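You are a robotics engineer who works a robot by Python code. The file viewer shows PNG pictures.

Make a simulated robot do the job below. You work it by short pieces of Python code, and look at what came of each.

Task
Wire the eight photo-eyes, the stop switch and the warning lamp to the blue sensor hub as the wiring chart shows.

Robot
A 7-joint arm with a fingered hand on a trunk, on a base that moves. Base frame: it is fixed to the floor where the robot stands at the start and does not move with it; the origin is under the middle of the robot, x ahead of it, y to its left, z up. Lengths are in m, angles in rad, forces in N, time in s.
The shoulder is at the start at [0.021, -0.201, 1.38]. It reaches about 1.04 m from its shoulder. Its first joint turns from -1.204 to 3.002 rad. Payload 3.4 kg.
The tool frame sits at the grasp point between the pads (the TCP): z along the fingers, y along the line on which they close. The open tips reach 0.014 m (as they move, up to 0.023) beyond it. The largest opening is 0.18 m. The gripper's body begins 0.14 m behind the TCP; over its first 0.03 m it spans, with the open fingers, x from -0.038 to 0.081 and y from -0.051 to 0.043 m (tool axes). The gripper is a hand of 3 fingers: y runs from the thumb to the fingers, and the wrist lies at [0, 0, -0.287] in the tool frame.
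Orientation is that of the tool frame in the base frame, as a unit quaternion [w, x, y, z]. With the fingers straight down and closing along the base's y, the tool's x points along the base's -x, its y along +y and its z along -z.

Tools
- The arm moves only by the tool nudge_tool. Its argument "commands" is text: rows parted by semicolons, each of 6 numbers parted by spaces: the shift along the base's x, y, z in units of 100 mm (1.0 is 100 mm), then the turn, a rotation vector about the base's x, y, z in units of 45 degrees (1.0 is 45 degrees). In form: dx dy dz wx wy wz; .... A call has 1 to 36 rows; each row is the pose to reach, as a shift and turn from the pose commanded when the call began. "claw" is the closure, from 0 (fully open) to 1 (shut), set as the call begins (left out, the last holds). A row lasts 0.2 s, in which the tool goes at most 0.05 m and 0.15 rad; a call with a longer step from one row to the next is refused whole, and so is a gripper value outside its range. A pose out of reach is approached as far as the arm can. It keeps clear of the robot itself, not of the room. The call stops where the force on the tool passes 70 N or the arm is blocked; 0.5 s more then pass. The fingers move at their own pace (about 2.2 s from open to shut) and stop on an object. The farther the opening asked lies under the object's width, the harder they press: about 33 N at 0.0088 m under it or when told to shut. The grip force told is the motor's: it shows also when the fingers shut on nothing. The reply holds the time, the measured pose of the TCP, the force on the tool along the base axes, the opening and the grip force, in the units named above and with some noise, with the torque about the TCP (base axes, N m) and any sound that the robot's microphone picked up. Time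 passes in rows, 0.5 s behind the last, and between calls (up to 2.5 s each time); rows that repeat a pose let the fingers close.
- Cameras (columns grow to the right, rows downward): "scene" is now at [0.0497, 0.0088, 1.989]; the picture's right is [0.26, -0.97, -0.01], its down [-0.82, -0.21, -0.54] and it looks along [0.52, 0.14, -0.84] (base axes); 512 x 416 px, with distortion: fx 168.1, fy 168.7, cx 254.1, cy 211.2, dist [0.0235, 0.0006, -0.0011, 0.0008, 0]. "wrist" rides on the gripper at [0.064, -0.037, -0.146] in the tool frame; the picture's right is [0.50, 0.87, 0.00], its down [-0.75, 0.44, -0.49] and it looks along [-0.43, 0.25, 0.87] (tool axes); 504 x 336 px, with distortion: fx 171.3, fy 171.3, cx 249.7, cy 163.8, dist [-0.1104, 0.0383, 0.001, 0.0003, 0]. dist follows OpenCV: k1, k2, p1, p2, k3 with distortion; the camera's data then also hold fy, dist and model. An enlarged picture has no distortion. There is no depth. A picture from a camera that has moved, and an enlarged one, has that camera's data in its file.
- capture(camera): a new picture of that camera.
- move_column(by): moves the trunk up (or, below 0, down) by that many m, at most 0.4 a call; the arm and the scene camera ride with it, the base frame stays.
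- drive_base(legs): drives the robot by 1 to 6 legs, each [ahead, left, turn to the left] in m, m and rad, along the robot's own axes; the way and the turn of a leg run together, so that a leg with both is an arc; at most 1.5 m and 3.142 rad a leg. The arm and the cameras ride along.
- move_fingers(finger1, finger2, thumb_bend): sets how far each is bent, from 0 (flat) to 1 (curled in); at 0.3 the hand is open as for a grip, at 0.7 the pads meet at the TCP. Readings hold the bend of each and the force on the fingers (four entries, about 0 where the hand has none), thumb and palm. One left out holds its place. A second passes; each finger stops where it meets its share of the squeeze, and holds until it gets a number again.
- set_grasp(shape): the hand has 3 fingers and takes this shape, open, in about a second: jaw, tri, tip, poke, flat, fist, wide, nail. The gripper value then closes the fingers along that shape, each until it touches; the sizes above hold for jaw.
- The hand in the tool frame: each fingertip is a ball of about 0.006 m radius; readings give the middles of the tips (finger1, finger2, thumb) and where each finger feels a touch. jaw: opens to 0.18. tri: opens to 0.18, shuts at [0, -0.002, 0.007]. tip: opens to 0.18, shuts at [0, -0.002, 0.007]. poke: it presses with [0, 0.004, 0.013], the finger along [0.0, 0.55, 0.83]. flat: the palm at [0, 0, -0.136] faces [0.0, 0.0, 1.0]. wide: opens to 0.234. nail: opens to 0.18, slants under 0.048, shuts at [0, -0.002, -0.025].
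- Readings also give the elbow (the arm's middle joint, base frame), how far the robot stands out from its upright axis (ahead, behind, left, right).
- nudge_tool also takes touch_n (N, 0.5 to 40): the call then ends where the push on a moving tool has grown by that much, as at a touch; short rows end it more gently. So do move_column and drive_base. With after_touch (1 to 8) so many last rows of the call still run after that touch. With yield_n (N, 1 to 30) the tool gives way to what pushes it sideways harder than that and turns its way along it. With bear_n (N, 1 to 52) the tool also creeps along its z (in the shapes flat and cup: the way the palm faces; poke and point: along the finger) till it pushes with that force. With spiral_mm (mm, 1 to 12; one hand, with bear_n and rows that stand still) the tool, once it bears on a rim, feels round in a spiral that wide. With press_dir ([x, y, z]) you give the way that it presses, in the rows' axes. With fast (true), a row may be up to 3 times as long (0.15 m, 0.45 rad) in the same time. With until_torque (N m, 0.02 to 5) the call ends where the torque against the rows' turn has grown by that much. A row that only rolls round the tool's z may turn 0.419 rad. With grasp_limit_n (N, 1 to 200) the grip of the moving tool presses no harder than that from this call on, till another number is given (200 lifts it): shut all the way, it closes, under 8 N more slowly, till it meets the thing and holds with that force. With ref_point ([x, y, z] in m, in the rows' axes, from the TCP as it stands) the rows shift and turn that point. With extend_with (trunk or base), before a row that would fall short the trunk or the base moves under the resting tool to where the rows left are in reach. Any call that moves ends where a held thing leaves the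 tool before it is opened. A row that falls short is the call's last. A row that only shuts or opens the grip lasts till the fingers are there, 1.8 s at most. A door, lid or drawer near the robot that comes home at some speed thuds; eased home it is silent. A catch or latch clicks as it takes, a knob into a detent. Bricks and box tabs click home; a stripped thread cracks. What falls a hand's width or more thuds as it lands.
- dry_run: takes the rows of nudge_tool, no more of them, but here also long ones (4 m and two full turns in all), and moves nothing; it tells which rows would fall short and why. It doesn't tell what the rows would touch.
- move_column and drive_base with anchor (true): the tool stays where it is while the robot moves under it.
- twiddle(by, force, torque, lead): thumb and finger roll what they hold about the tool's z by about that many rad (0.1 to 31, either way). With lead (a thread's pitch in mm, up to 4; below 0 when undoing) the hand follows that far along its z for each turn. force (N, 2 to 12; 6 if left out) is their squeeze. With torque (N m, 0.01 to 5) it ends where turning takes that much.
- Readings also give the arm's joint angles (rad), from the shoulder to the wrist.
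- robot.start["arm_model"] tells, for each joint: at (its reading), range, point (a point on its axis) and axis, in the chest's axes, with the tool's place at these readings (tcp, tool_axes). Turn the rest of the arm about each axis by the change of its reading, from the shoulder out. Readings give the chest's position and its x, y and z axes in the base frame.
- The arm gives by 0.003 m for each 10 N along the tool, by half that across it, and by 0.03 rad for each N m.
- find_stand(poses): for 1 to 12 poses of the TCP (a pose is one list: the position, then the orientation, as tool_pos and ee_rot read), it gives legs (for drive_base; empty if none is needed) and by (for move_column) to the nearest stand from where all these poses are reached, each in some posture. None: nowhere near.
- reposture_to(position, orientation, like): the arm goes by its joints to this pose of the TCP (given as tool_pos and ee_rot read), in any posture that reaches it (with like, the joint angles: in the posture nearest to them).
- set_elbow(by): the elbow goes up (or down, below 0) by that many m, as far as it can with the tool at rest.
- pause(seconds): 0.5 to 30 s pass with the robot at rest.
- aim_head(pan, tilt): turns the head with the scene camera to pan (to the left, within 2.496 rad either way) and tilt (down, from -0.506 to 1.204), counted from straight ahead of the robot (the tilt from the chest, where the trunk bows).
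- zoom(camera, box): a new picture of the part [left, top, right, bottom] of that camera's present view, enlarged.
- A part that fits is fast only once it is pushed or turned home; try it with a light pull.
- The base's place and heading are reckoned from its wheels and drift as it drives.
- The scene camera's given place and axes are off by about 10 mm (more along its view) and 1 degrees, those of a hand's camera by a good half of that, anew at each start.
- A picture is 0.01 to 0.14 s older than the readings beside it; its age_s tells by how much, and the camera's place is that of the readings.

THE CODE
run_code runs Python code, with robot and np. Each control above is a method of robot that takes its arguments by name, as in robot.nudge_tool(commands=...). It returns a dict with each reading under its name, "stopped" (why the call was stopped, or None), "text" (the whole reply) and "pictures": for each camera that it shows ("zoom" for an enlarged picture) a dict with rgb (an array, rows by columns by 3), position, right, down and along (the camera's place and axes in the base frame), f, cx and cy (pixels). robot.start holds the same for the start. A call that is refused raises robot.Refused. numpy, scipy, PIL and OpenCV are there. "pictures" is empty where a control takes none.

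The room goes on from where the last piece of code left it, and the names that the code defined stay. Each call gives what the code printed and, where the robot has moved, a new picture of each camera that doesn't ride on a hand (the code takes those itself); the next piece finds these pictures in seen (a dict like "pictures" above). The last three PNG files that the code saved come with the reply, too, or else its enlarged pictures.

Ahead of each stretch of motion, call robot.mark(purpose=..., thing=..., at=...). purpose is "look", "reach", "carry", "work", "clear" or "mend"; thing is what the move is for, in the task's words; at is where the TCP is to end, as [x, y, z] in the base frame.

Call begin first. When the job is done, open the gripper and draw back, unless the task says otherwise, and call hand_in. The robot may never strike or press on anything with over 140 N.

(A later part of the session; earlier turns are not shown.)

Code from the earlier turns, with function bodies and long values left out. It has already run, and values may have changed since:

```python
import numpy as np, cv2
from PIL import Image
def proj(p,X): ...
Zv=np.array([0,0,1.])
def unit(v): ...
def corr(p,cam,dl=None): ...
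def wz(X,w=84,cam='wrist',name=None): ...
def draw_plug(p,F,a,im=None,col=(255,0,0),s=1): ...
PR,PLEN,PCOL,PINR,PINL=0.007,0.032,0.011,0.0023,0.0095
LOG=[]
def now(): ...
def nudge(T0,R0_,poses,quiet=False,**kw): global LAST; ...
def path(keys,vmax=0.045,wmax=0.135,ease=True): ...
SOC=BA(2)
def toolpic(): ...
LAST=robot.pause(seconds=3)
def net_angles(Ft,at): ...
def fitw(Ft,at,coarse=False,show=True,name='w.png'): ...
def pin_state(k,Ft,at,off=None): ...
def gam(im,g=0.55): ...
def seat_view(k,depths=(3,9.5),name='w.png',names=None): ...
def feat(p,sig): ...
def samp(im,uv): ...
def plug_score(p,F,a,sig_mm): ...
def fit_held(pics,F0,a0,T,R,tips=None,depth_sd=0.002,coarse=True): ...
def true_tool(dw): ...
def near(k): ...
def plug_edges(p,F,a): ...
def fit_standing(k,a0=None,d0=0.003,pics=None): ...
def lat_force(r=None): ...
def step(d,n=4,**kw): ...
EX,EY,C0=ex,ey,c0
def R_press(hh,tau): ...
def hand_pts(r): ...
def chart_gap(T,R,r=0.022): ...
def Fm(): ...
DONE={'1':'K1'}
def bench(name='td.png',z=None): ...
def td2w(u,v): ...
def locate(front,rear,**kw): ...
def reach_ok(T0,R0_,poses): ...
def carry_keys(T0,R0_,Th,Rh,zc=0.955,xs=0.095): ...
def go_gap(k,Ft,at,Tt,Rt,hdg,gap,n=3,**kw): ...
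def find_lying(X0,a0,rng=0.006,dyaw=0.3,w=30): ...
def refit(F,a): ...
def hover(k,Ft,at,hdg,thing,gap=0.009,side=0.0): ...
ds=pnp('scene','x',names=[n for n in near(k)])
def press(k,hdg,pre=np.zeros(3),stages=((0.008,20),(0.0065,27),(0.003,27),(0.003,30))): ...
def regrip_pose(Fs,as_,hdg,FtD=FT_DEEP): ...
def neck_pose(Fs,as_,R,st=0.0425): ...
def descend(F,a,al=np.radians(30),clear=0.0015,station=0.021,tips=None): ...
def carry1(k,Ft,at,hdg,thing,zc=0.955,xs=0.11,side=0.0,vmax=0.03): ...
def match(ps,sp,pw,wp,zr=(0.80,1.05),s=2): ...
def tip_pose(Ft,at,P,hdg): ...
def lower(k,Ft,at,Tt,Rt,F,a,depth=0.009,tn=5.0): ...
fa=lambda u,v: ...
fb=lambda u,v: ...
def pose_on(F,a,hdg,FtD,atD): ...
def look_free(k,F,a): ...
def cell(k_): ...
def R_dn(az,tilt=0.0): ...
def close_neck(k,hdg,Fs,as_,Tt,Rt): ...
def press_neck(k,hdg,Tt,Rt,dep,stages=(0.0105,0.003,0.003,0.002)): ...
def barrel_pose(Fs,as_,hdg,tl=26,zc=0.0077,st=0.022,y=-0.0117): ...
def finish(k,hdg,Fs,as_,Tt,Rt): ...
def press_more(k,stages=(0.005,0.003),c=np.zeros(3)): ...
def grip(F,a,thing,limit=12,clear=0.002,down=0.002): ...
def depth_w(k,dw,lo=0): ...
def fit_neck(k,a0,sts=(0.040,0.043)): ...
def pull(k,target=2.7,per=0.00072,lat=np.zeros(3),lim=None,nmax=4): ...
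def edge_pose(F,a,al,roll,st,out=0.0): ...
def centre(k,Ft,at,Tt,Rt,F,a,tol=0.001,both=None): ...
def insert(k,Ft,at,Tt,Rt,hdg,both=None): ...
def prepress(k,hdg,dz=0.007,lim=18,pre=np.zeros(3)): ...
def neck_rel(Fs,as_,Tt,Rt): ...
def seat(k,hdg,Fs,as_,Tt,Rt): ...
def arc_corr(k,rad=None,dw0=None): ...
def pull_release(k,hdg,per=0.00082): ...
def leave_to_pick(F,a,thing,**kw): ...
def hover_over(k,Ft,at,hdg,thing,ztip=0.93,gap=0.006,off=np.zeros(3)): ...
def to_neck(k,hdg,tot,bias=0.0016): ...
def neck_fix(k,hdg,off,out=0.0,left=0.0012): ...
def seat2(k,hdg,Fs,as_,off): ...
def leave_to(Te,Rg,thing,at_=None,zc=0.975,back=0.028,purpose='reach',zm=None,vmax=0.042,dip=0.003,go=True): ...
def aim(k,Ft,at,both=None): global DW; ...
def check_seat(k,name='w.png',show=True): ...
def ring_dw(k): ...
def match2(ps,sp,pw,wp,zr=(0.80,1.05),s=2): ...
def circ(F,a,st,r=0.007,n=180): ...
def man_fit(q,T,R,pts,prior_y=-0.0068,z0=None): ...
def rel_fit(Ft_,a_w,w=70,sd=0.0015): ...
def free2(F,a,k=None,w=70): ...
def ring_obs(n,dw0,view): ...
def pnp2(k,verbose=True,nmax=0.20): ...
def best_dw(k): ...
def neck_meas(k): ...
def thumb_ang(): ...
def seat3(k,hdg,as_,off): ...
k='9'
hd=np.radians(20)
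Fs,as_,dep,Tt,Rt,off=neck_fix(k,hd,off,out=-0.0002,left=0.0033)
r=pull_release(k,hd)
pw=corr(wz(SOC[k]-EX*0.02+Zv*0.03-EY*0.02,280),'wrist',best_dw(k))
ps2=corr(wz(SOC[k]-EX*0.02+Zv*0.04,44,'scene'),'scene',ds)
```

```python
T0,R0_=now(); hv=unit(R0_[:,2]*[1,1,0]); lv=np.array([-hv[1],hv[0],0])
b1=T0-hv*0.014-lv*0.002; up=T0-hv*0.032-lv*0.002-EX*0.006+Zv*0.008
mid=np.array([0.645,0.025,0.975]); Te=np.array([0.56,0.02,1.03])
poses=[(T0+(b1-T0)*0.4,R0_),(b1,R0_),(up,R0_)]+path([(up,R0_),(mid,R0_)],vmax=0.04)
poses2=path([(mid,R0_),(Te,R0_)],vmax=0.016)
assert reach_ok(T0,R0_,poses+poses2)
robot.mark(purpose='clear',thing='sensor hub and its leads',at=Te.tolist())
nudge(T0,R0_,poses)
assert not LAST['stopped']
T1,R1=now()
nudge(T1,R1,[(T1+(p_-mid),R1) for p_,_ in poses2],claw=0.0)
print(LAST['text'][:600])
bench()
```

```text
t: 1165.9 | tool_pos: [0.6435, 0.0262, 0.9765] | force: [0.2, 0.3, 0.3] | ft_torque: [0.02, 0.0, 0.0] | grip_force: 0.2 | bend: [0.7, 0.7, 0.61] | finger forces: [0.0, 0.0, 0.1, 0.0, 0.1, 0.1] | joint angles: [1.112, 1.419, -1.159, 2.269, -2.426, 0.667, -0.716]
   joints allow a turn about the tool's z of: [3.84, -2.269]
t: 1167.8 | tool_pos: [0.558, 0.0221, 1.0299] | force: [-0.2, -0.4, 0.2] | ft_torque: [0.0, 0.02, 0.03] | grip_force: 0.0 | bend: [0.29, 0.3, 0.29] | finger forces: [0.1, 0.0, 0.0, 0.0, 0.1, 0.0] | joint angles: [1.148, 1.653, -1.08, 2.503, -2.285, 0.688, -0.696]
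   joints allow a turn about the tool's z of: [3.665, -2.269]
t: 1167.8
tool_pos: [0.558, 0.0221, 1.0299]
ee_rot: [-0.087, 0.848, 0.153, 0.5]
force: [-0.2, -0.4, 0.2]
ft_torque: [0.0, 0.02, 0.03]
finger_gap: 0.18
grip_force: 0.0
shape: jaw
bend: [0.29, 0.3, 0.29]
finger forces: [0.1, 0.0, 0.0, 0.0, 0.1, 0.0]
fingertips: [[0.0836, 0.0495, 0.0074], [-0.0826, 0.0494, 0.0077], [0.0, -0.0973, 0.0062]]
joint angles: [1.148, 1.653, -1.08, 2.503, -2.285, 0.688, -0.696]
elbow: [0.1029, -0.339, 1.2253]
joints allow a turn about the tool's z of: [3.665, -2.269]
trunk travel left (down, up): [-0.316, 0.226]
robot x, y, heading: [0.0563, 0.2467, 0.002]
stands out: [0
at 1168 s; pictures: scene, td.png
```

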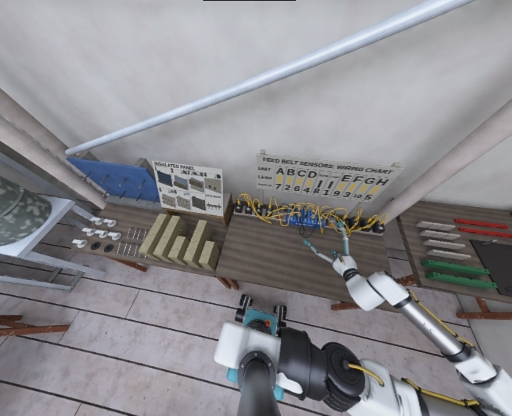

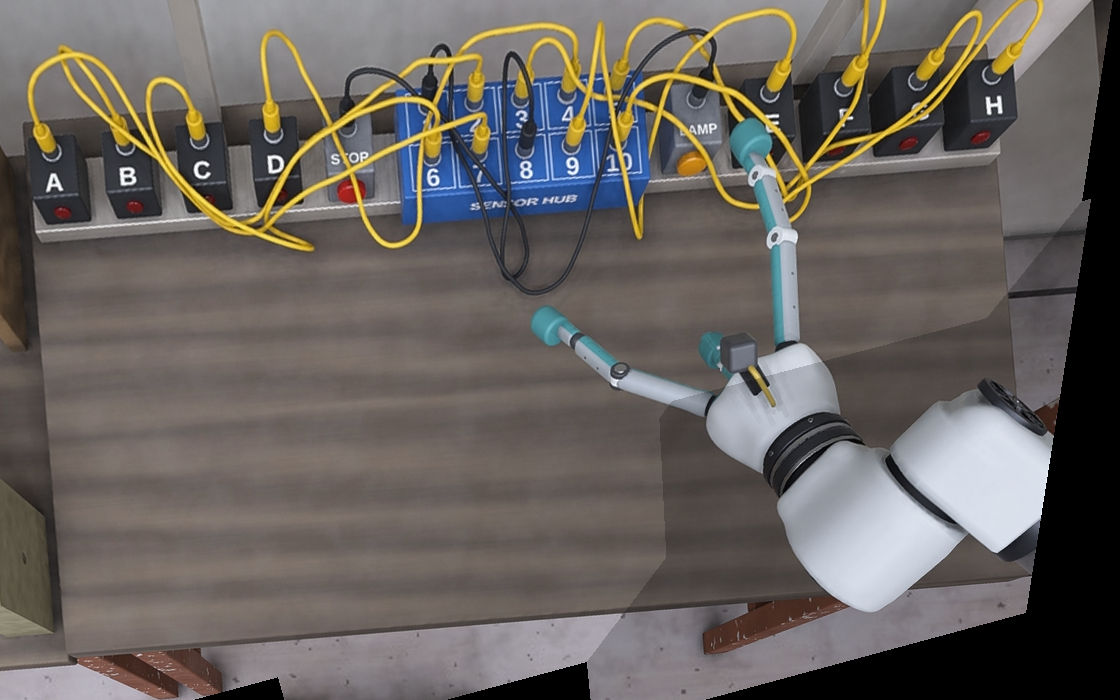

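```python
keys=['A','B','C','D','STOP','LAMP','E','F','G','H']+[str(i) for i in range(1,11)]
tiles=[]; tilesw=[]
for kk in keys:
    q2=corr(wz(SOC[kk]+[0,0,0.016],11,'scene'),'scene',ds)
    Fs_,a__,dep_=fit_standing(kk,pics=[q2])
    im=np.array(Image.fromarray(gam(q2['rgb'],0.8)).resize((256,208),Image.LANCZOS)); cv2.putText(im,kk,(4,20),cv2.FONT_HERSHEY_SIMPLEX,0.7,(255,0,0),2); tiles.append(im)
    try:
        q=wz(SOC[kk]+[0,0,0.016],30 if kk not in 'ABH' else 30)
        im=np.array(Image.fromarray(gam(q['rgb'],0.8)).resize((312,208),Image.LANCZOS))[:,28:284].copy()
    except Exception as e:
        print(kk,'wrist',e); im=np.zeros((208,256,3),np.uint8)
    cv2.putText(im,kk,(4,20),cv2.FONT_HERSHEY_SIMPLEX,0.7,(255,0,0),2); tilesw.append(im)
Image.fromarray(np.vstack([np.hstack(tiles[i:i+5]) for i in range(0,20,5)])).save('a.png')
Image.fromarray(np.vstack([np.hstack(tilesw[i:i+5]) for i in range(0,20,5)])).save('b.png')
q=wz(np.array([0.86,0.09,1.10]),170,'scene'); Image.fromarray(q['rgb']).resize((1024,832),Image.LANCZOS).save('c.png')
```

```text
standing in A depth mm 10.7 axis [-0.01  -0.012 -1.   ] lean 0.9 score [0.72]
   standing in B depth mm 10.2 axis [-0.044  0.004 -0.999] lean 2.5 score [0.59]
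   standing in C depth mm 10.4 axis [-0.031 -0.008 -0.999] lean 1.8 score [0.72]
   standing in D depth mm 9.8 axis [-0.088  0.005 -0.996] lean 5.1 score [0.7]
   standing in STOP depth mm 10.2 axis [-0.015  0.01  -1.   ] lean 1.0 score [0.37]
   standing in LAMP depth mm 10.1 axis [ 0.001 -0.008 -1.   ] lean 0.5 score [0.46]
   standing in E depth mm 9.6 axis [-0.066  0.001 -0.998] lean 3.8 score [0.69]
   standing in F depth mm 9.9 axis [-0.025  0.018 -1.   ] lean 1.8 score [0.65]
   standing in G depth mm 9.7 axis [-0.013  0.001 -1.   ] lean 0.7 score [0.69]
   standing in H depth mm 9.5 axis [-0.01   0.035 -0.999] lean 2.1 score [0.69]
   standing in 1 depth mm -13.8 axis [ 0.265 -0.018 -0.964] lean 15.4 score [0.49]
   standing in 2 depth mm 9.9 axis [-0.017 -0.023 -1.   ] lean 1.6 score [0.7]
   standing in 3 depth mm 10.1 axis [-0.013  0.035 -0.999] lean 2.1 score [0.61]
   standing in 4 depth mm 9.3 axis [-0.068 -0.018 -0.998] lean 4.0 score [0.62]
   standing in 5 depth mm 5.2 axis [ 0.099 -0.034 -0.994] lean 6.0 score [0.56]
   standing in 6 depth mm 10.5 axis [-0.019  0.043 -0.999] lean 2.7 score [0.59]
   standing in 7 depth mm 11.0 axis [-0.03   0.046 -0.999] lean 3.1 score [0.63]
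   standing in 8 depth mm 10.3 axis [-0.018  0.008 -1.   ] lean 1.1 score [0.55]
   standing in 9 depth mm 10.1 axis [-0.017  0.015 -1.   ] lean 1.3 score [0.71]
   standing in 10 depth mm 9.6 axis [-0.027  0.014 -1.   ] lean 1.7 score [0.52]
at 1168 s; pictures: a.png, b.png, c.png
```

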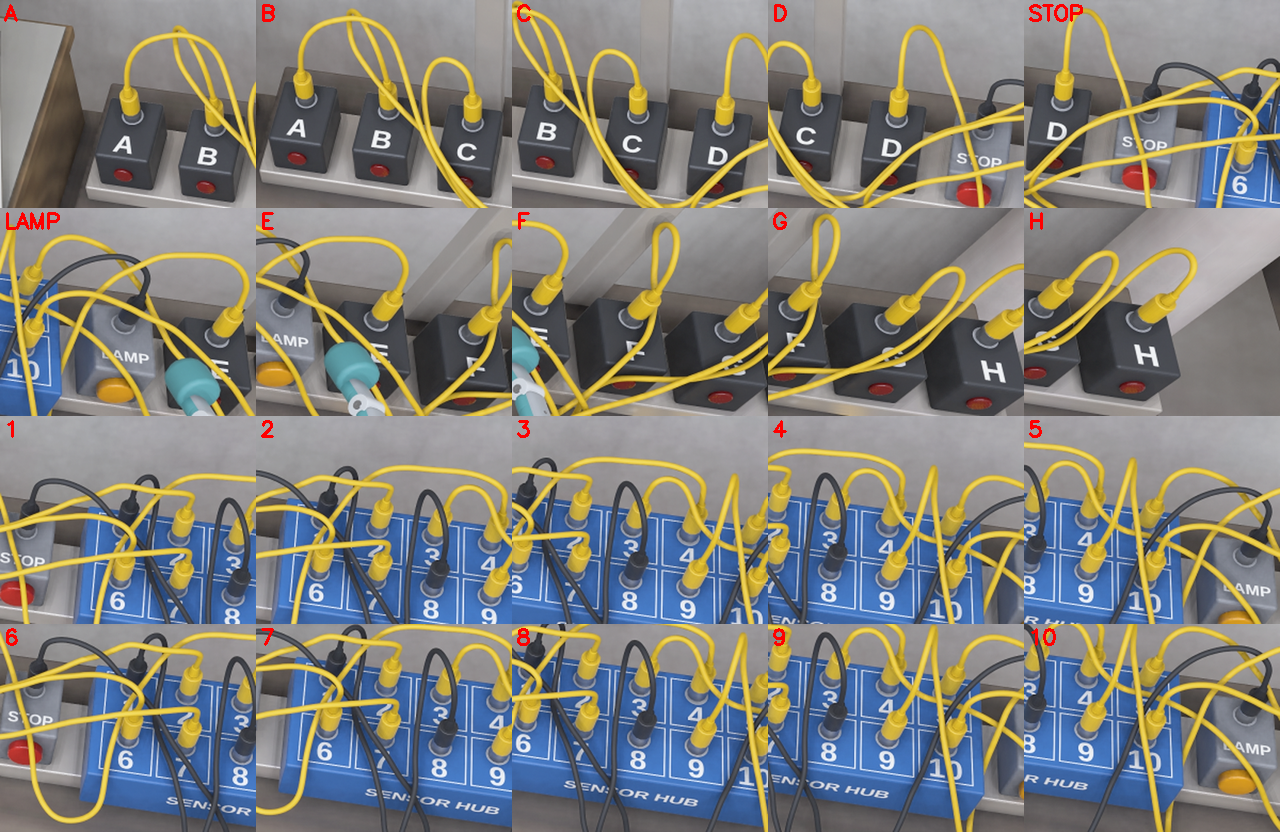

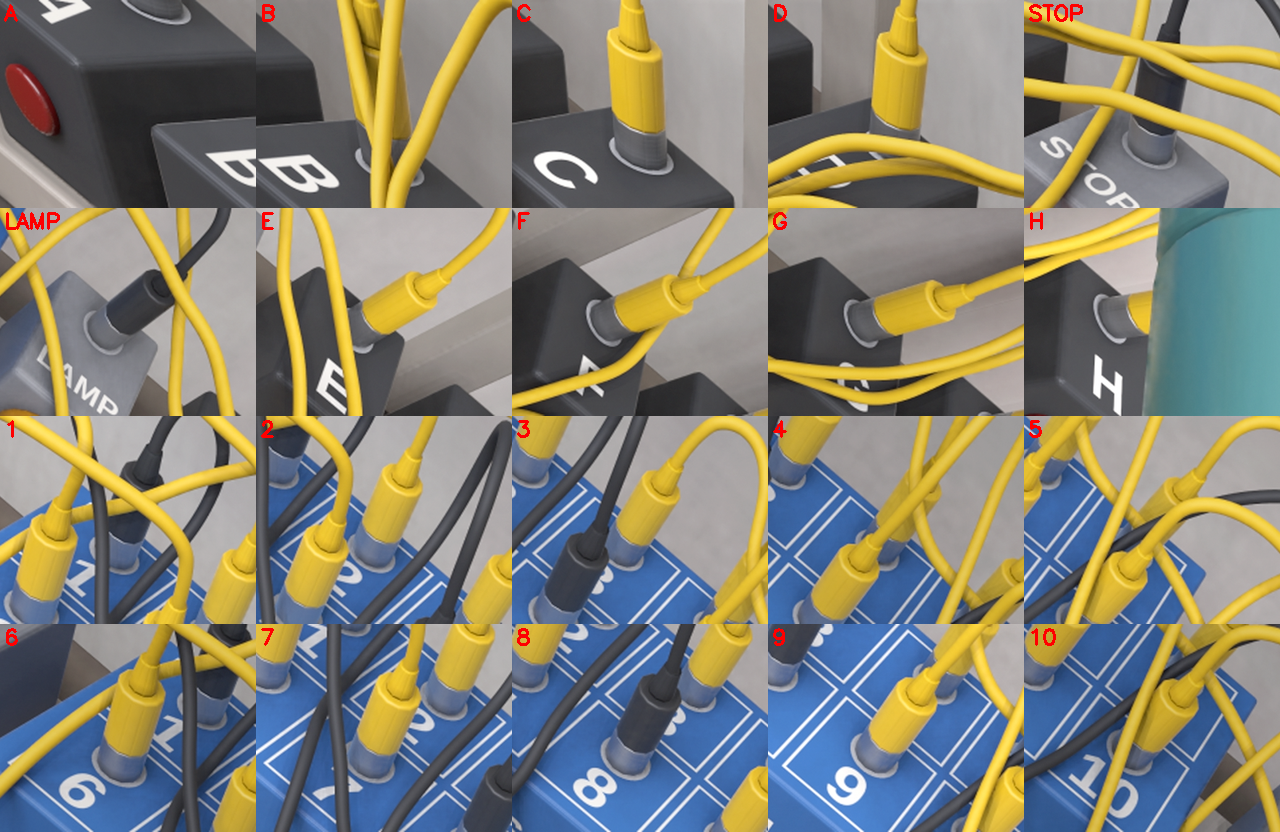

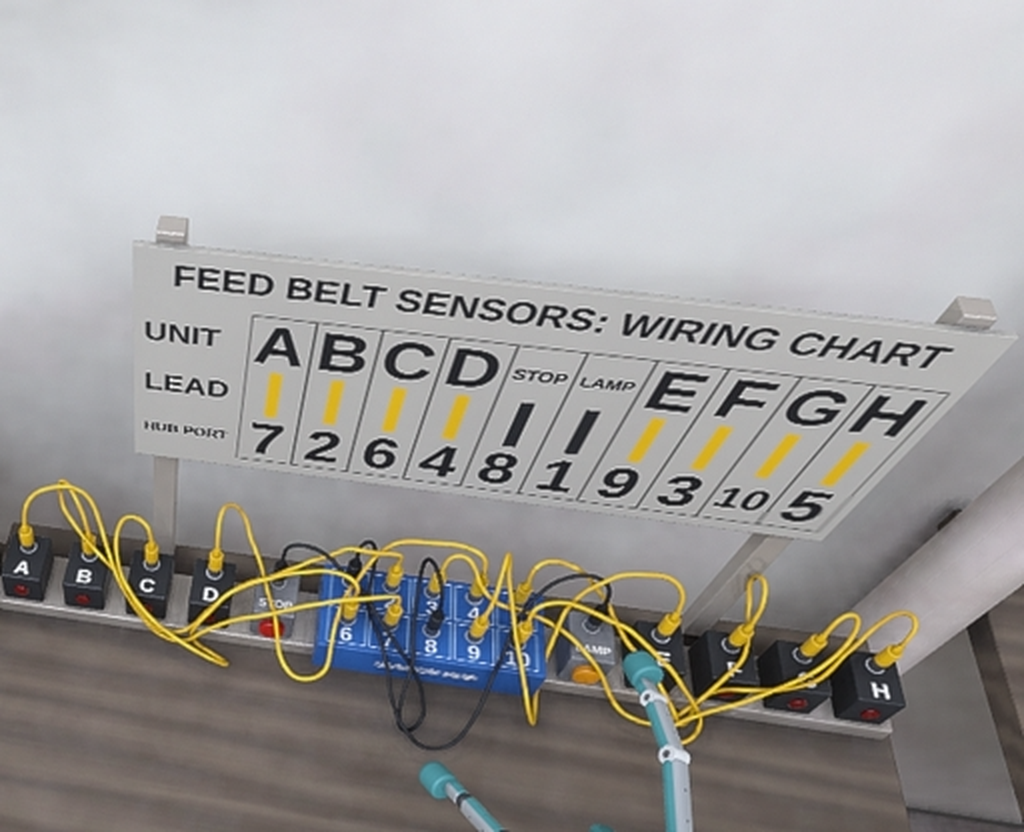

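```python
dw=best_dw('9')
rows_=[]
for kk in ['5','1','4','10']:
    q=corr(wz(SOC[kk]+[0,0,0.02],30),'wrist',dw); q2=corr(wz(SOC[kk]+[0,0,0.016],11,'scene'),'scene',ds)
    print(kk,'both:',end=''); Fs_,a__,dep_=fit_standing(kk,pics=[q,q2])
    print(kk,'wrist:',end=''); fit_standing(kk,pics=[q])
    Fn=SOC[kk]-Zv*(0.010-PINL)
    a_=np.array(Image.fromarray(draw_plug(q,Fn,-Zv,gam(q['rgb'],0.8))))[:330]
    u,v=proj(q2,SOC[kk]+[0,0,0.016])[0]; u,v=int(u),int(v)
    sub=dict(q2); crop=gam(q2['rgb'],0.8)[v-55:v+55,u-84:u+84]; big=np.array(Image.fromarray(crop).resize((504,330),Image.LANCZOS))
    sub.update(rgb=big,f=q2['f']*3,cx=(q2['cx']-(u-84)+0.5)*3-0.5,cy=(q2['cy']-(v-55)+0.5)*3-0.5)
    if 'fy' in sub: sub['fy']=q2['fy']*3
    rows_.append(np.hstack([a_,draw_plug(sub,Fn,-Zv,big.copy())]))
Image.fromarray(np.vstack(rows_[:2])).save('a.png'); Image.fromarray(np.vstack(rows_[2:])).save('b.png')
```

```text
rings 10 [-0.4 -0.5  0.7 -1.4 -0.9  0.1]
5 both:   standing in 5 depth mm 7.2 axis [ 0.053 -0.008 -0.999] lean 3.1 score [0.33, 0.53]
5 wrist:   standing in 5 depth mm -1.1 axis [ 0.256 -0.005 -0.967] lean 14.9 score [0.35]
1 both:   standing in 1 depth mm 9.3 axis [-0.022  0.002 -1.   ] lean 1.3 score [0.4, 0.37]
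1 wrist:   standing in 1 depth mm 9.5 axis [-0.035 -0.007 -0.999] lean 2.0 score [0.4]
4 both:   standing in 4 depth mm 8.4 axis [-0.065 -0.035 -0.997] lean 4.2 score [0.46, 0.61]
4 wrist:   standing in 4 depth mm 4.7 axis [ 0.117 -0.012 -0.993] lean 6.7 score [0.48]
10 both:   standing in 10 depth mm 9.5 axis [-0.028 -0.009 -1.   ] lean 1.7 score [0.55, 0.52]
10 wrist:   standing in 10 depth mm 9.9 axis [-0.063 -0.007 -0.998] lean 3.6 score [0.55]
at 1168 s; pictures: a.png, b.png
```

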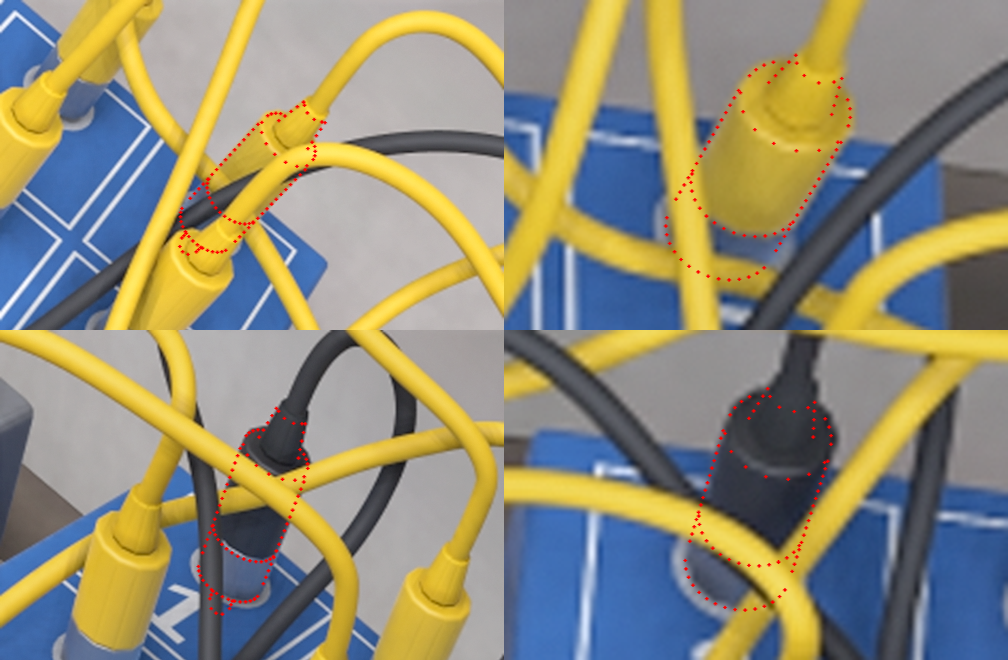

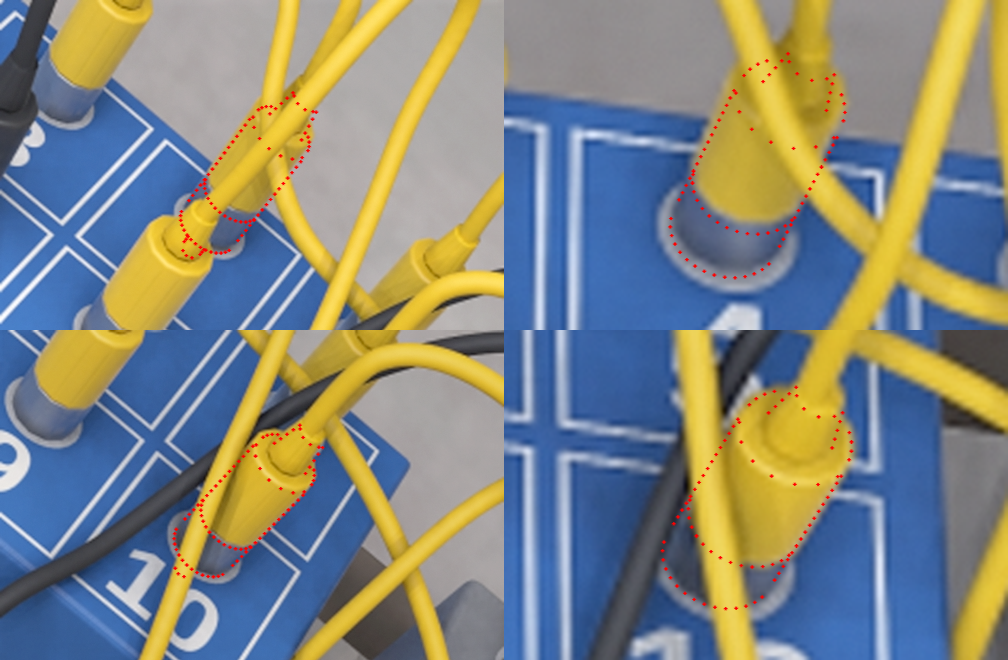

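```python
dw=best_dw('9'); T=[]
for kk in ['4','3','9','2']:
    ims=[]
    for i in range(4):
        q=corr(wz(SOC[kk]+[0,0,0.008],30),'wrist',dw); ims.append(q['rgb'].astype(float))
    m=np.mean(ims,0).astype(np.uint8); u,v=proj(q,SOC[kk]+[0,0,0.008])[0]; u,v=int(u),int(v)
    s_=6; crop=gam(m,0.8)[v-42:v+42,u-42:u+42]; big=np.array(Image.fromarray(crop).resize((84*s_,84*s_),Image.LANCZOS))
    th=np.linspace(0,2*np.pi,48,endpoint=False); C=np.stack([np.cos(th),np.sin(th),0*th],1)
    for r_,h_,c_ in ((0.009,0,(0,255,0)),(0.007,0,(255,0,0)),(0.007,0.010,(255,0,255))):
        for x_,y_ in proj(q,SOC[kk]+r_*C+Zv*h_): cv2.circle(big,(int(round((x_-(u-42)+0.5)*s_-0.5)),int(round((y_-(v-42)+0.5)*s_-0.5))),1,c_,-1)
    cv2.putText(big,kk,(4,24),cv2.FONT_HERSHEY_SIMPLEX,0.9,(255,0,0),2); T.append(big)
Image.fromarray(np.vstack([np.hstack(T[:2]),np.hstack(T[2:])])).save('a.png')
print(q['position'],PINL)
```

```text
rings 10 [-0.3 -0.4  0.7 -1.4 -1.   0.1]
[0.4664 0.0251 1.1542] 0.0095
at 1168 s; pictures: a.png
```

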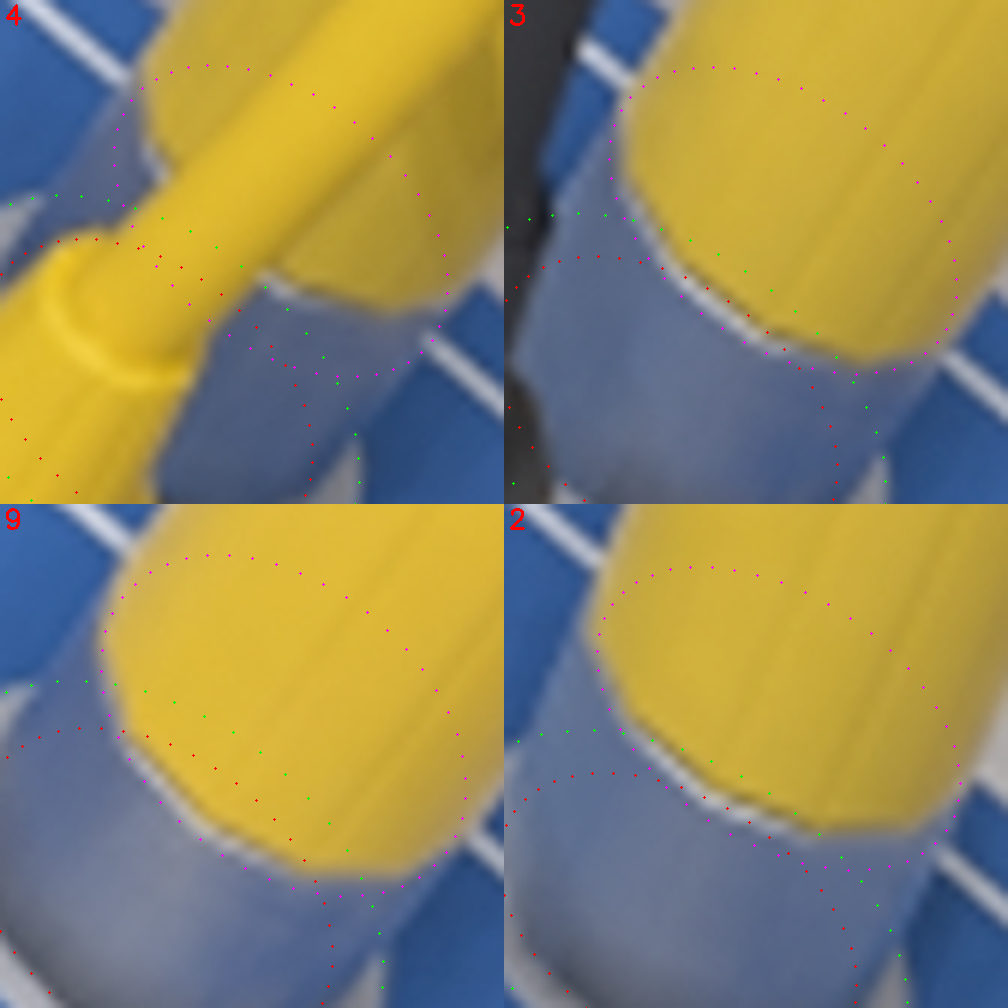

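```python
import os,time
found=[]
def scan(name,o,d=0):
    if isinstance(o,dict) and 'rgb' in o and 'position' in o:
        try:
            X=SOC['4']+Zv*0.015; v_=X-np.array(o['position']); z_=v_@np.array(o['along'])
            if z_>0:
                u,v=proj(o,X)[0]; H,W=o['rgb'].shape[:2]
                if 0<=u<W and 0<=v<H: found.append((name,o,u,v,o['f']/z_*1e-3))
        except Exception as e: pass
    elif d<2 and isinstance(o,(list,tuple)) and len(o)<200:
        for i,x in enumerate(o): scan(f'{name}[{i}]',x,d+1)
    elif d<2 and isinstance(o,dict) and len(o)<200:
        for kk,x in list(o.items()): scan(f'{name}[{kk}]',x,d+1)
for n_,o_ in list(globals().items()):
    if n_ not in ('found','o_'): scan(n_,o_)
for n_,o_,u,v,sc_ in found: print(n_,np.round(o_['position'],3),round(u),round(v),'px/mm',round(sc_,2))
print([(f_,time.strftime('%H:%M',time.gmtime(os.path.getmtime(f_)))) for f_ in sorted(os.listdir('.'),key=os.path.getmtime)][-40:], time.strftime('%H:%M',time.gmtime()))
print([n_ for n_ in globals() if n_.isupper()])
```

```text
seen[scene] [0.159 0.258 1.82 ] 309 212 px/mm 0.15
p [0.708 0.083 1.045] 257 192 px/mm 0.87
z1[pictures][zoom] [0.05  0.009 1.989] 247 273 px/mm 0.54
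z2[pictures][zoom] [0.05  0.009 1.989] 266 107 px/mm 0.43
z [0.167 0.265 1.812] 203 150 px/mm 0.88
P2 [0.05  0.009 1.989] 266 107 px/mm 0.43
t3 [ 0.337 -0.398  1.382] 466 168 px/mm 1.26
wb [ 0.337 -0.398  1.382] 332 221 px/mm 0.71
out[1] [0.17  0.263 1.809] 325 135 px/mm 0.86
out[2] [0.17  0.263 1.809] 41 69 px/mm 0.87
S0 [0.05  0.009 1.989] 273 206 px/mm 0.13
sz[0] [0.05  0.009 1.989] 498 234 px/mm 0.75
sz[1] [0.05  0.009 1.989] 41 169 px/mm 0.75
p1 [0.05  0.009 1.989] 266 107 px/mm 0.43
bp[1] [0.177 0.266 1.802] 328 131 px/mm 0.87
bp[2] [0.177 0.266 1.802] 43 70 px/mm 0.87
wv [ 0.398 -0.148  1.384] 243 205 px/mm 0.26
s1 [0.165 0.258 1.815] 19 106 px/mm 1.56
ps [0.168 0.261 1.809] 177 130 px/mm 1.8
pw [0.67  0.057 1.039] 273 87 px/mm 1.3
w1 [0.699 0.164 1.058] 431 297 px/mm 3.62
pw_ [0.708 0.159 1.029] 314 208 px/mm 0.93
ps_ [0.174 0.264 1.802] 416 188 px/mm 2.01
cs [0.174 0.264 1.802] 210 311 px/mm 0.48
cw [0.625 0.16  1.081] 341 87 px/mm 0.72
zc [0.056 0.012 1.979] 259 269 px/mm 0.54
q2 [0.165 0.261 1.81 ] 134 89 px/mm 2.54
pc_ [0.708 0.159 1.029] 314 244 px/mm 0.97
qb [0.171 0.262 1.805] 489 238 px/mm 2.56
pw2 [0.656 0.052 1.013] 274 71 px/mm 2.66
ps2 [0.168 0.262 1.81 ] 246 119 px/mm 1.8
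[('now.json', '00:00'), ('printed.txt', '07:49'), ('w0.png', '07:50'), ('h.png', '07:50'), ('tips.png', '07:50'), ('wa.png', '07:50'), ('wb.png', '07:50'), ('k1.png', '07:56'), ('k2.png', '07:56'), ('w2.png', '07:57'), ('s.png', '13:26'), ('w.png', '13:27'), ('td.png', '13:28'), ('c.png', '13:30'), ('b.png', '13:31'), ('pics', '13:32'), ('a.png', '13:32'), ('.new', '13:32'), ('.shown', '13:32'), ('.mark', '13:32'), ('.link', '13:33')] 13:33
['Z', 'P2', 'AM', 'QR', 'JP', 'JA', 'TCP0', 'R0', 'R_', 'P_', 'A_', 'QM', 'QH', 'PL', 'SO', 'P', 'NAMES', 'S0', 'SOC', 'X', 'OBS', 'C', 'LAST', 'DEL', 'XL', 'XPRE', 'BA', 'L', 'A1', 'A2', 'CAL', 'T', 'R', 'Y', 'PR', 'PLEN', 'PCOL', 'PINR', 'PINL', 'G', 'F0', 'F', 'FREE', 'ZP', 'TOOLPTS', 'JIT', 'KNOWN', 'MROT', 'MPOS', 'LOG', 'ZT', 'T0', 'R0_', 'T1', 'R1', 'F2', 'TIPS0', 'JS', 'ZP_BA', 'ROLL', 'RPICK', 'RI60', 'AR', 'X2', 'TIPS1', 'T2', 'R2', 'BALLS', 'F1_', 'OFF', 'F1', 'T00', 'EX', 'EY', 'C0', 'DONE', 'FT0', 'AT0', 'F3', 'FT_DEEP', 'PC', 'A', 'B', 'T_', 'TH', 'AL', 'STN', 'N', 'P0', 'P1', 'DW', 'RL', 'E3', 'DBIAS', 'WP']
at 1168 s; pictures: none, as the robot has not moved
```

```python
print(type(LOG),len(LOG)); e=LOG[-1]; print(type(e), list(e.keys()) if isinstance(e,dict) else str(e)[:400])
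T=[]
for n_ in ['p','w1','pw_','cw','qb','pw2']:
    o=globals()[n_]; u,v=proj(o,SOC['4']+Zv*0.015)[0]; sc_=o['f']/((SOC['4']-o['position'])@np.array(o['along']))*1e-3
    r_=int(max(28*sc_,16)); im=cv2.copyMakeBorder(gam(o['rgb'],0.8),r_,r_,r_,r_,cv2.BORDER_CONSTANT)[int(v):int(v)+2*r_,int(u):int(u)+2*r_]
    big=np.array(Image.fromarray(im).resize((400,400),Image.LANCZOS)); cv2.putText(big,n_,(4,24),cv2.FONT_HERSHEY_SIMPLEX,0.8,(255,0,0),2); T.append(big)
Image.fromarray(np.vstack([np.hstack(T[:3]),np.hstack(T[3:])])).save('a.png')
```

```text
<class 'list'> 528
<class 'str'> t: 1167.8
tool_pos: [0.558, 0.0221, 1.0299]
ee_rot: [-0.087, 0.848, 0.153, 0.5]
force: [-0.2, -0.4, 0.2]
ft_torque: [0.0, 0.02, 0.03]
finger_gap: 0.18
grip_force: 0.0
shape: jaw
bend: [0.29, 0.3, 0.29]
finger forces: [0.1, 0.0, 0.0, 0.0, 0.1, 0.0]
fingertips: [[0.0836, 0.0495, 0.0074], [-0.0826, 0.0494, 0.0077], [0.0, -0.0973, 0.0062]]
joint angles: [1.148, 1.653, -1.08, 2.503, -2.285, 0.688, -0.6
at 1168 s; pictures: a.png
```

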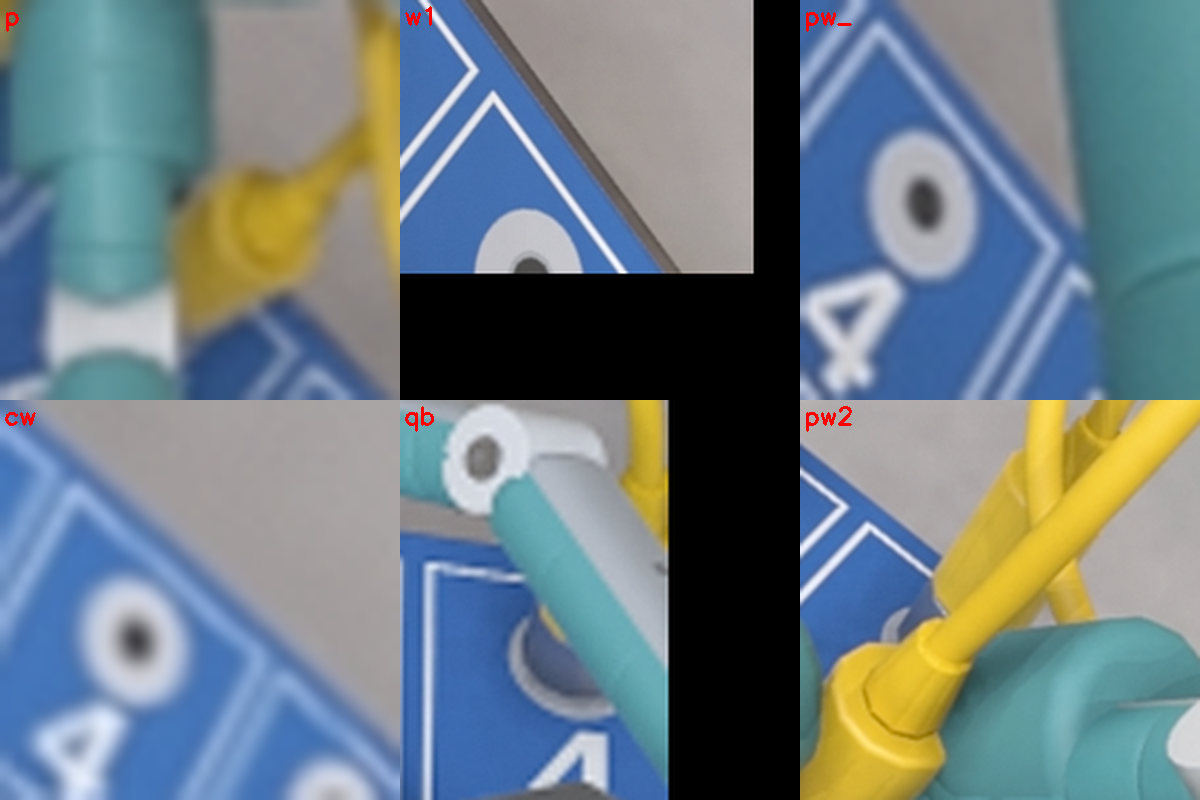

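```python
import re,ast
def fld(s,n):
    m=re.search(r'^'+re.escape(n)+r': (.*)$',s,re.M); return m.group(1) if m else None
rec=[]
for s_ in LOG:
    try: rec.append((float(fld(s_,'t')),np.array(ast.literal_eval(fld(s_,'tool_pos'))),fld(s_,'force'),fld(s_,'heard'),fld(s_,'finger forces'),fld(s_,'bend')))
    except Exception as e: pass
def near(p_):
    kk=min(SOC,key=lambda q_:np.linalg.norm((SOC[q_]-p_)[:2]-np.array([0.006,0.009]))); return kk,np.linalg.norm((SOC[kk]-p_)[:2])
print('SOUNDS')
for t_,p_,f_,h_,ff,b_ in rec:
    if h_: print(t_,near(p_)[0],p_,f_,h_)
print('AT 4')
for t_,p_,f_,h_,ff,b_ in rec:
    kk,d_=near(p_)
    if kk=='4' and d_<0.03: print(t_,p_,f_,h_,ff,b_)
```

```text
SOUNDS
62.9 N1 [0.3708 0.1145 1.1184] [-0.1, -0.4, -0.3] thud
221.3 1 [0.8016 0.1941 0.9127] [-1.3, -1.0, 10.5] snap
252.7 4 [0.8114 0.0511 0.8849] [-1.6, 0.1, 11.8] snap
277.0 D [0.7772 0.3297 0.8896] [0.2, 0.4, 10.7] snap
359.9 B [0.7671 0.4714 0.9109] [-0.7, 0.2, 8.4] snap
482.1 2 [0.807  0.146  0.9097] [0.0, -0.9, 10.8] snap
519.4 F [ 0.8161 -0.2006  0.9112] [0.6, 0.4, 11.1] snap
565.9 3 [0.809  0.1024 0.9098] [0.3, -0.2, 12.0] snap
576.3 3 [0.8106 0.1016 0.9087] [1.5, 0.1, 10.0] snap
583.5 F [ 0.5067 -0.2249  0.8415] [0.3, 0.1, -0.5] pop
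636.8 H [ 0.8258 -0.3406  0.9069] [-0.1, 0.6, 10.3] snap
694.6 3 [0.8104 0.0993 0.91  ] [-0.9, 0.1, 10.3] snap
726.7 5 [0.8162 0.0138 0.9092] [-0.1, -0.5, 12.0] snap
764.4 C [0.7745 0.4032 0.9112] [0.2, -0.2, 10.3] snap
795.7 A [0.7609 0.5428 0.9102] [-0.1, 1.9, 11.8] snap
829.8 6 [0.7566 0.1832 0.9113] [0.4, 1.1, 10.8] snap
869.4 STOP [0.7812 0.2656 0.9117] [-0.9, 0.2, 12.6] snap
1000.4 8 [0.767  0.0976 0.9101] [-0.4, -0.1, 12.4] snap
1032.0 LAMP [ 0.8072 -0.0633  0.9108] [0.6, 0.3, 10.7] snap
1065.9 E [ 0.8111 -0.1324  0.9062] [-0.4, -0.7, 11.2] snap
1098.8 G [ 0.821  -0.2716  0.9097] [1.0, 0.0, 10.8] snap
1130.5 10 [0.7676 0.0093 0.9094] [0.3, -0.6, 10.7] snap
1160.1 9 [0.763  0.052  0.9099] [-0.5, 0.6, 9.5] snap
AT 4
243.4 [0.814  0.0526 0.9083] [0.1, -0.4, -0.2] None [0.0, 0.0, 0.0, 0.1, 6.4, 0.0] [0.7, 0.71, 0.63]
244.4 [0.8149 0.0508 0.8993] [0.5, 0.2, -1.3] None [0.0, 0.1, 0.0, 0.0, 6.3, 0.0] [0.7, 0.71, 0.63]
246.5 [0.8137 0.0504 0.8937] [-0.8, 0.3, 1.6] None [0.0, 0.0, 0.1, 0.0, 9.1, 0.1] [0.7, 0.71, 0.63]
247.6 [0.8149 0.0506 0.8924] [-0.5, 0.4, 5.1] None [0.1, 0.1, 0.1, 0.0, 10.1, 0.1] [0.7, 0.71, 0.63]
248.7 [0.8129 0.0511 0.89  ] [-1.5, 0.8, 8.3] None [0.0, 0.1, 0.1, 0.0, 19.9, 0.0] [0.7, 0.71, 0.63]
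249.6 [0.8135 0.0508 0.8888] [-0.8, 0.0, 11.8] None [0.1, 0.0, 0.0, 0.0, 20.1, 0.0] [0.7, 0.71, 0.63]
252.7 [0.8114 0.0511 0.8849] [-1.6, 0.1, 11.8] snap [0.0, 3.4, 0.0, 0.1, 27.8, 0.0] [0.7, 0.71, 0.63]
253.9 [0.8138 0.0509 0.8881] [-1.7, 0.3, -2.9] None [0.0, 0.0, 0.0, 0.0, 17.6, 0.0] [0.7, 0.71, 0.63]
at 1168 s; pictures: none, as the robot has not moved
```

```python
def show(a_,b_):
    for s_ in LOG:
        t_=fld(s_,'t')
        if t_ and a_<=float(t_)<=b_: print(t_,fld(s_,'tool_pos'),fld(s_,'force'),'mean',fld(s_,'mean force'),fld(s_,'finger forces'),fld(s_,'bend'),'HEARD '+fld(s_,'heard') if fld(s_,'heard') else '',(fld(s_,'stopped') or '')[:40])
show(545,590); print('---'); show(250,262); print('---')
t7=[t_ for t_,p_,*_ in rec if near(p_)[0]=='7' and near(p_)[1]<0.02 and t_>830]; show(min(t7),max(t7)+6)
```

```text
546.0 [0.8167, 0.101, 0.8993] [0.0, 0.0, 0.6] mean [-0.07, -0.56, 0.76] [0.1, 0.0, 0.1, 0.1, 10.4, 0.1] [0.71, 0.71, 0.62]  
547.1 [0.8119, 0.0931, 0.8997] [-1.1, 0.5, 0.7] mean None [0.0, 0.1, 0.0, 0.0, 12.7, 0.0] [0.71, 0.71, 0.62]  
548.4 [0.8094, 0.0952, 0.8947] [-1.5, -1.7, 5.8] mean None [0.1, 0.1, 0.1, 0.1, 16.5, 0.1] [0.71, 0.71, 0.62]  
549.3 [0.8091, 0.0955, 0.8944] [-0.2, 0.0, 8.3] mean None [0.0, 0.0, 0.0, 0.0, 16.5, 0.0] [0.7, 0.71, 0.62]  
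549.9 [0.8092, 0.0949, 0.8934] [-1.2, 0.1, 3.0] mean None [0.0, 0.1, 0.0, 0.1, 16.7, 0.0] [0.71, 0.71, 0.62]  
551.2 [0.8091, 0.0949, 0.8929] [-1.3, 0.8, 1.9] mean [-0.25, 0.33, 1.69] [0.6, 2.1, 0.0, 0.1, 0.3, 0.0] [0.7, 0.69, 0.61]  
552.5 [0.8099, 0.0983, 0.9142] [0.6, 0.0, -0.3] mean None [0.1, 0.0, 0.0, 0.0, 0.1, 0.0] [0.7, 0.7, 0.61]  
554.9 [0.8125, 0.1004, 0.9144] [-0.1, 0.4, 0.7] mean [-0.11, -0.53, 0.83] [0.1, 0.1, 0.1, 0.1, 3.8, 0.0] [0.7, 0.71, 0.66]  
556.8 [0.809, 0.1007, 0.909] [-1.7, -0.5, 10.2] mean None [0.0, 0.0, 0.0, 0.1, 7.2, 0.1] [0.69, 0.72, 0.66]  
557.5 [0.8085, 0.1014, 0.9095] [-1.0, -0.4, 14.0] mean None [0.1, 0.0, 0.1, 0.0, 10.2, 0.0] [0.69, 0.72, 0.66]  
558.0 [0.808, 0.1018, 0.9092] [-0.9, 0.4, 17.4] mean None [0.1, 0.0, 0.0, 0.1, 13.3, 0.1] [0.69, 0.72, 0.66]  
558.5 [0.8081, 0.1016, 0.9081] [0.4, 0.2, 19.0] mean None [0.0, 0.1, 0.1, 0.0, 16.1, 0.0] [0.69, 0.72, 0.66]  
559.5 [0.8088, 0.0962, 0.9099] [-0.1, 0.8, 7.7] mean None [0.1, 0.0, 0.0, 0.1, 7.7, 0.0] [0.69, 0.72, 0.66]  
560.2 [0.8094, 0.0955, 0.9113] [-1.2, -0.4, 0.8] mean None [0.0, 0.1, 0.1, 0.0, 2.9, 0.1] [0.7, 0.72, 0.66]  
561.2 [0.8086, 0.0952, 0.9116] [0.2, -0.1, -0.2] mean [-0.49, 0.02, 0.09] [0.0, 0.0, 0.0, 0.1, 0.1, 0.1] [0.7, 0.7, 0.62]  
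562.1 [0.8141, 0.1009, 0.9147] [-0.8, -0.8, -0.4] mean None [0.1, 0.0, 0.0, 0.0, 0.1, 0.0] [0.7, 0.7, 0.62]  
563.7 [0.8141, 0.1014, 0.915] [-0.3, 0.8, 1.3] mean [-0.33, -0.51, 0.07] [0.0, 0.0, 0.1, 0.1, 4.4, 0.0] [0.71, 0.71, 0.66]  
565.0 [0.8112, 0.1011, 0.9135] [0.0, -0.3, 9.6] mean None [0.0, 0.0, 0.0, 0.0, 6.9, 0.0] [0.71, 0.71, 0.66]  
565.9 [0.809, 0.1024, 0.9098] [0.3, -0.2, 12.0] mean None [0.0, 0.0, 0.0, 0.0, 7.6, 0.1] [0.71, 0.71, 0.66] HEARD snap 
567.6 [0.8085, 0.1002, 0.9137] [0.9, 0.9, -0.2] mean None [0.1, 0.0, 0.0, 0.0, 3.4, 0.0] [0.71, 0.71, 0.66]  
568.6 [0.8098, 0.1002, 0.9193] [-0.4, 0.3, -4.8] mean None [0.1, 0.1, 0.0, 0.0, 1.2, 0.0] [0.71, 0.71, 0.66]  
569.8 [0.809, 0.1009, 0.9195] [0.5, -0.4, 5.5] mean None [0.0, 0.1, 0.0, 0.1, 2.6, 0.0] [0.71, 0.71, 0.66]  
571.3 [0.8086, 0.0996, 0.9222] [0.5, -0.3, 0.4] mean None [0.1, 0.1, 0.0, 0.1, 2.0, 0.1] [0.71, 0.71, 0.66]  
572.4 [0.8128, 0.1008, 0.924] [-0.2, -0.1, 0.3] mean None [0.1, 0.0, 0.0, 0.0, 2.0, 0.0] [0.71, 0.71, 0.66]  
574.1 [0.8141, 0.1031, 0.918] [-0.4, -0.4, 0.2] mean None [0.1, 0.0, 0.1, 0.0, 2.3, 0.1] [0.71, 0.71, 0.66]  
575.6 [0.8117, 0.1021, 0.9137] [0.0, -0.2, 11.9] mean None [0.0, 0.1, 0.1, 0.0, 3.5, 0.0] [0.71, 0.71, 0.66]  
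576.3 [0.8106, 0.1016, 0.9087] [1.5, 0.1, 10.0] mean None [0.1, 0.0, 0.0, 0.0, 3.8, 0.0] [0.71, 0.71, 0.66] HEARD snap 
577.1 [0.8103, 0.1006, 0.9106] [0.6, 0.6, 2.4] mean [0.22, 0.14, 2.29] [0.0, 0.0, 0.1, 0.0, 3.3, 0.0] [0.71, 0.71, 0.66]  
577.9 [0.8116, 0.1019, 0.912] [-0.1, 1.4, -1.9] mean [0.24, 0.5, -0.32] [0.0, 0.0, 0.0, 0.1, 2.6, 0.1] [0.71, 0.71, 0.66]  
578.6 [0.8116, 0.101, 0.9132] [0.7, 0.6, -3.0] mean [0.85, 0.42, -2.32] [0.0, 0.1, 0.0, 0.1, 2.2, 0.1] [0.71, 0.71, 0.66]  
579.4 [0.8112, 0.1008, 0.912] [-0.4, 0.5, -5.5] mean [-0.42, 0.1, -4.93] [0.1, 0.0, 0.1, 0.1, 1.5, 0.0] [0.71, 0.71, 0.66]  
583.5 [0.5067, -0.2249, 0.8415] [0.3, 0.1, -0.5] mean None [0.1, 0.0, 0.0, 0.1, 0.0, 0.0] [0.64, 0.63, 0.63] HEARD pop 
584.6 [0.5067, -0.2246, 0.8415] [0.6, 0.2, -0.4] mean [0.07, -0.22, 0.22] [0.0, 0.0, 0.0, 0.0, 0.0, 0.1] [0.7, 0.7, 0.61]  
586.8 [0.5068, -0.2295, 0.8196] [1.1, 0.1, 1.6] mean None [0.0, 0.1, 0.1, 0.0, 1.9, 0.0] [0.7, 0.7, 0.62]  
588.0 [0.507, -0.2278, 0.8175] [-0.4, 0.5, 1.6] mean [-0.4, 0.78, 2.25] [0.0, 0.0, 0.0, 0.0, 11.8, 0.1] [0.7, 0.71, 0.63]  
---
252.7 [0.8114, 0.0511, 0.8849] [-1.6, 0.1, 11.8] mean None [0.0, 3.4, 0.0, 0.1, 27.8, 0.0] [0.7, 0.71, 0.63] HEARD snap 
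253.9 [0.8138, 0.0509, 0.8881] [-1.7, 0.3, -2.9] mean None [0.0, 0.0, 0.0, 0.0, 17.6, 0.0] [0.7, 0.71, 0.63]  
259.7 [0.4086, 0.2048, 0.8432] [0.2, -0.1, 1.0] mean None [0.0, 0.0, 0.1, 0.1, 0.0, 0.0] [0.63, 0.64, 0.63]  
260.8 [0.4086, 0.2048, 0.8432] [-0.2, -0.3, 0.1] mean [-0.2, 0.07, -0.14] [0.1, 0.0, 0.0, 0.0, 0.0, 0.0] [0.7, 0.69, 0.61]  
---
898.1 [0.7549, 0.1391, 0.9095] [-0.4, 0.1, -0.9] mean None [0.1, 0.1, 0.0, 0.0, 11.5, 0.0] [0.7, 0.71, 0.63]  
898.8 [0.7538, 0.139, 0.9042] [0.8, -0.8, 0.2] mean None [0.1, 0.0, 0.0, 0.0, 11.4, 0.0] [0.7, 0.71, 0.63]  
900.5 [0.7535, 0.1397, 0.8994] [0.7, 0.4, 0.1] mean None [0.1, 0.1, 0.1, 0.1, 11.9, 0.0] [0.7, 0.71, 0.63]  
901.6 [0.7527, 0.1397, 0.8992] [-0.5, 1.3, 7.6] mean None [0.0, 0.0, 0.0, 0.0, 14.3, 0.0] [0.7, 0.71, 0.63]  
902.4 [0.7521, 0.1387, 0.8986] [0.1, 0.2, 0.9] mean None [0.0, 0.1, 0.1, 0.0, 14.4, 0.1] [0.7, 0.71, 0.63]  
903.8 [0.7529, 0.1392, 0.8996] [0.2, 0.3, 1.0] mean [-0.12, -0.1, -0.02] [0.1, 0.0, 0.0, 0.0, 0.0, 0.0] [0.7, 0.7, 0.61]  
904.8 [0.7555, 0.1441, 0.9189] [-0.3, -0.9, -0.5] mean None [0.0, 0.0, 0.0, 0.0, 0.1, 0.1] [0.7, 0.7, 0.61]  
909.3 [0.7557, 0.144, 0.9161] [0.9, 1.2, 0.7] mean [0.06, -0.19, 0.49] [0.0, 0.0, 0.0, 0.0, 0.0, 0.0] [0.72, 0.71, 0.66]  
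910.6 [0.7555, 0.1438, 0.9161] [-0.5, 0.0, 0.6] mean [0.39, 0.09, 0.1] [0.1, 0.0, 0.0, 0.0, 0.1, 0.0] [0.7, 0.7, 0.61]  
946.7 [0.7546, 0.147, 0.9175] [0.3, -0.6, 0.0] mean None [0.0, 1.2, 0.0, 0.0, 0.1, 0.1] [0.7, 0.7, 0.61]  
949.5 [0.7544, 0.1468, 0.9176] [0.3, 0.4, 1.6] mean [-0.17, -0.23, 0.61] [0.0, 0.0, 0.0, 0.0, 6.2, 0.1] [0.71, 0.71, 0.65]  
951.2 [0.7555, 0.1428, 0.9119] [0.3, 0.0, 11.8] mean None [0.1, 0.0, 0.0, 0.1, 8.2, 0.0] [0.71, 0.71, 0.65]  
952.4 [0.7562, 0.1433, 0.9092] [0.0, 0.5, 10.3] mean None [0.0, 0.0, 0.0, 0.1, 8.1, 0.0] [0.71, 0.71, 0.65]  
953.7 [0.7566, 0.1419, 0.9054] [3.1, 1.2, 10.3] mean None [0.0, 0.0, 0.0, 0.0, 9.6, 0.0] [0.71, 0.72, 0.66]  
955.1 [0.7559, 0.1416, 0.9093] [4.4, 0.5, -0.5] mean [3.94, 0.37, -0.1] [0.1, 0.0, 0.0, 0.0, 0.0, 0.0] [0.73, 0.72, 0.67]  
956.4 [0.7533, 0.1425, 0.9097] [-0.3, -0.1, 0.5] mean [1.25, 0.02, -0.25] [0.1, 1.2, 0.0, 0.1, 0.1, 0.0] [0.7, 0.7, 0.61]  
960.2 [0.7536, 0.139, 0.8957] [-0.6, -0.5, 0.0] mean None [0.0, 0.0, 0.0, 0.0, 0.0, 0.0] [0.7, 0.7, 0.61]  
961.2 [0.7535, 0.1373, 0.8931] [0.1, 0.5, 0.3] mean [-0.2, 0.35, 0.33] [0.0, 0.2, 0.0, 0.0, 13.1, 0.0] [0.71, 0.71, 0.62]  
962.7 [0.7549, 0.1398, 0.8922] [-0.2, 2.0, 9.9] mean None [0.1, 0.0, 0.0, 0.0, 15.2, 0.0] [0.7, 0.71, 0.62]  
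963.6 [0.7549, 0.138, 0.8946] [0.4, 0.1, -5.1] mean [-0.49, 0.99, -2.91] [0.0, 0.1, 0.0, 0.0, 14.1, 0.1] [0.71, 0.71, 0.62]  
964.5 [0.7556, 0.1387, 0.8969] [-0.3, -0.7, -0.3] mean [0.05, 0.19, -1.71] [0.0, 0.0, 0.1, 0.0, 0.0, 0.1] [0.7, 0.7, 0.61]  
968.2 [0.4161, 0.045, 0.842] [0.5, -0.1, -0.2] mean None [0.1, 0.1, 0.1, 0.1, 0.0, 0.0] [0.7, 0.7, 0.61]  
at 1168 s; pictures: none, as the robot has not moved
```

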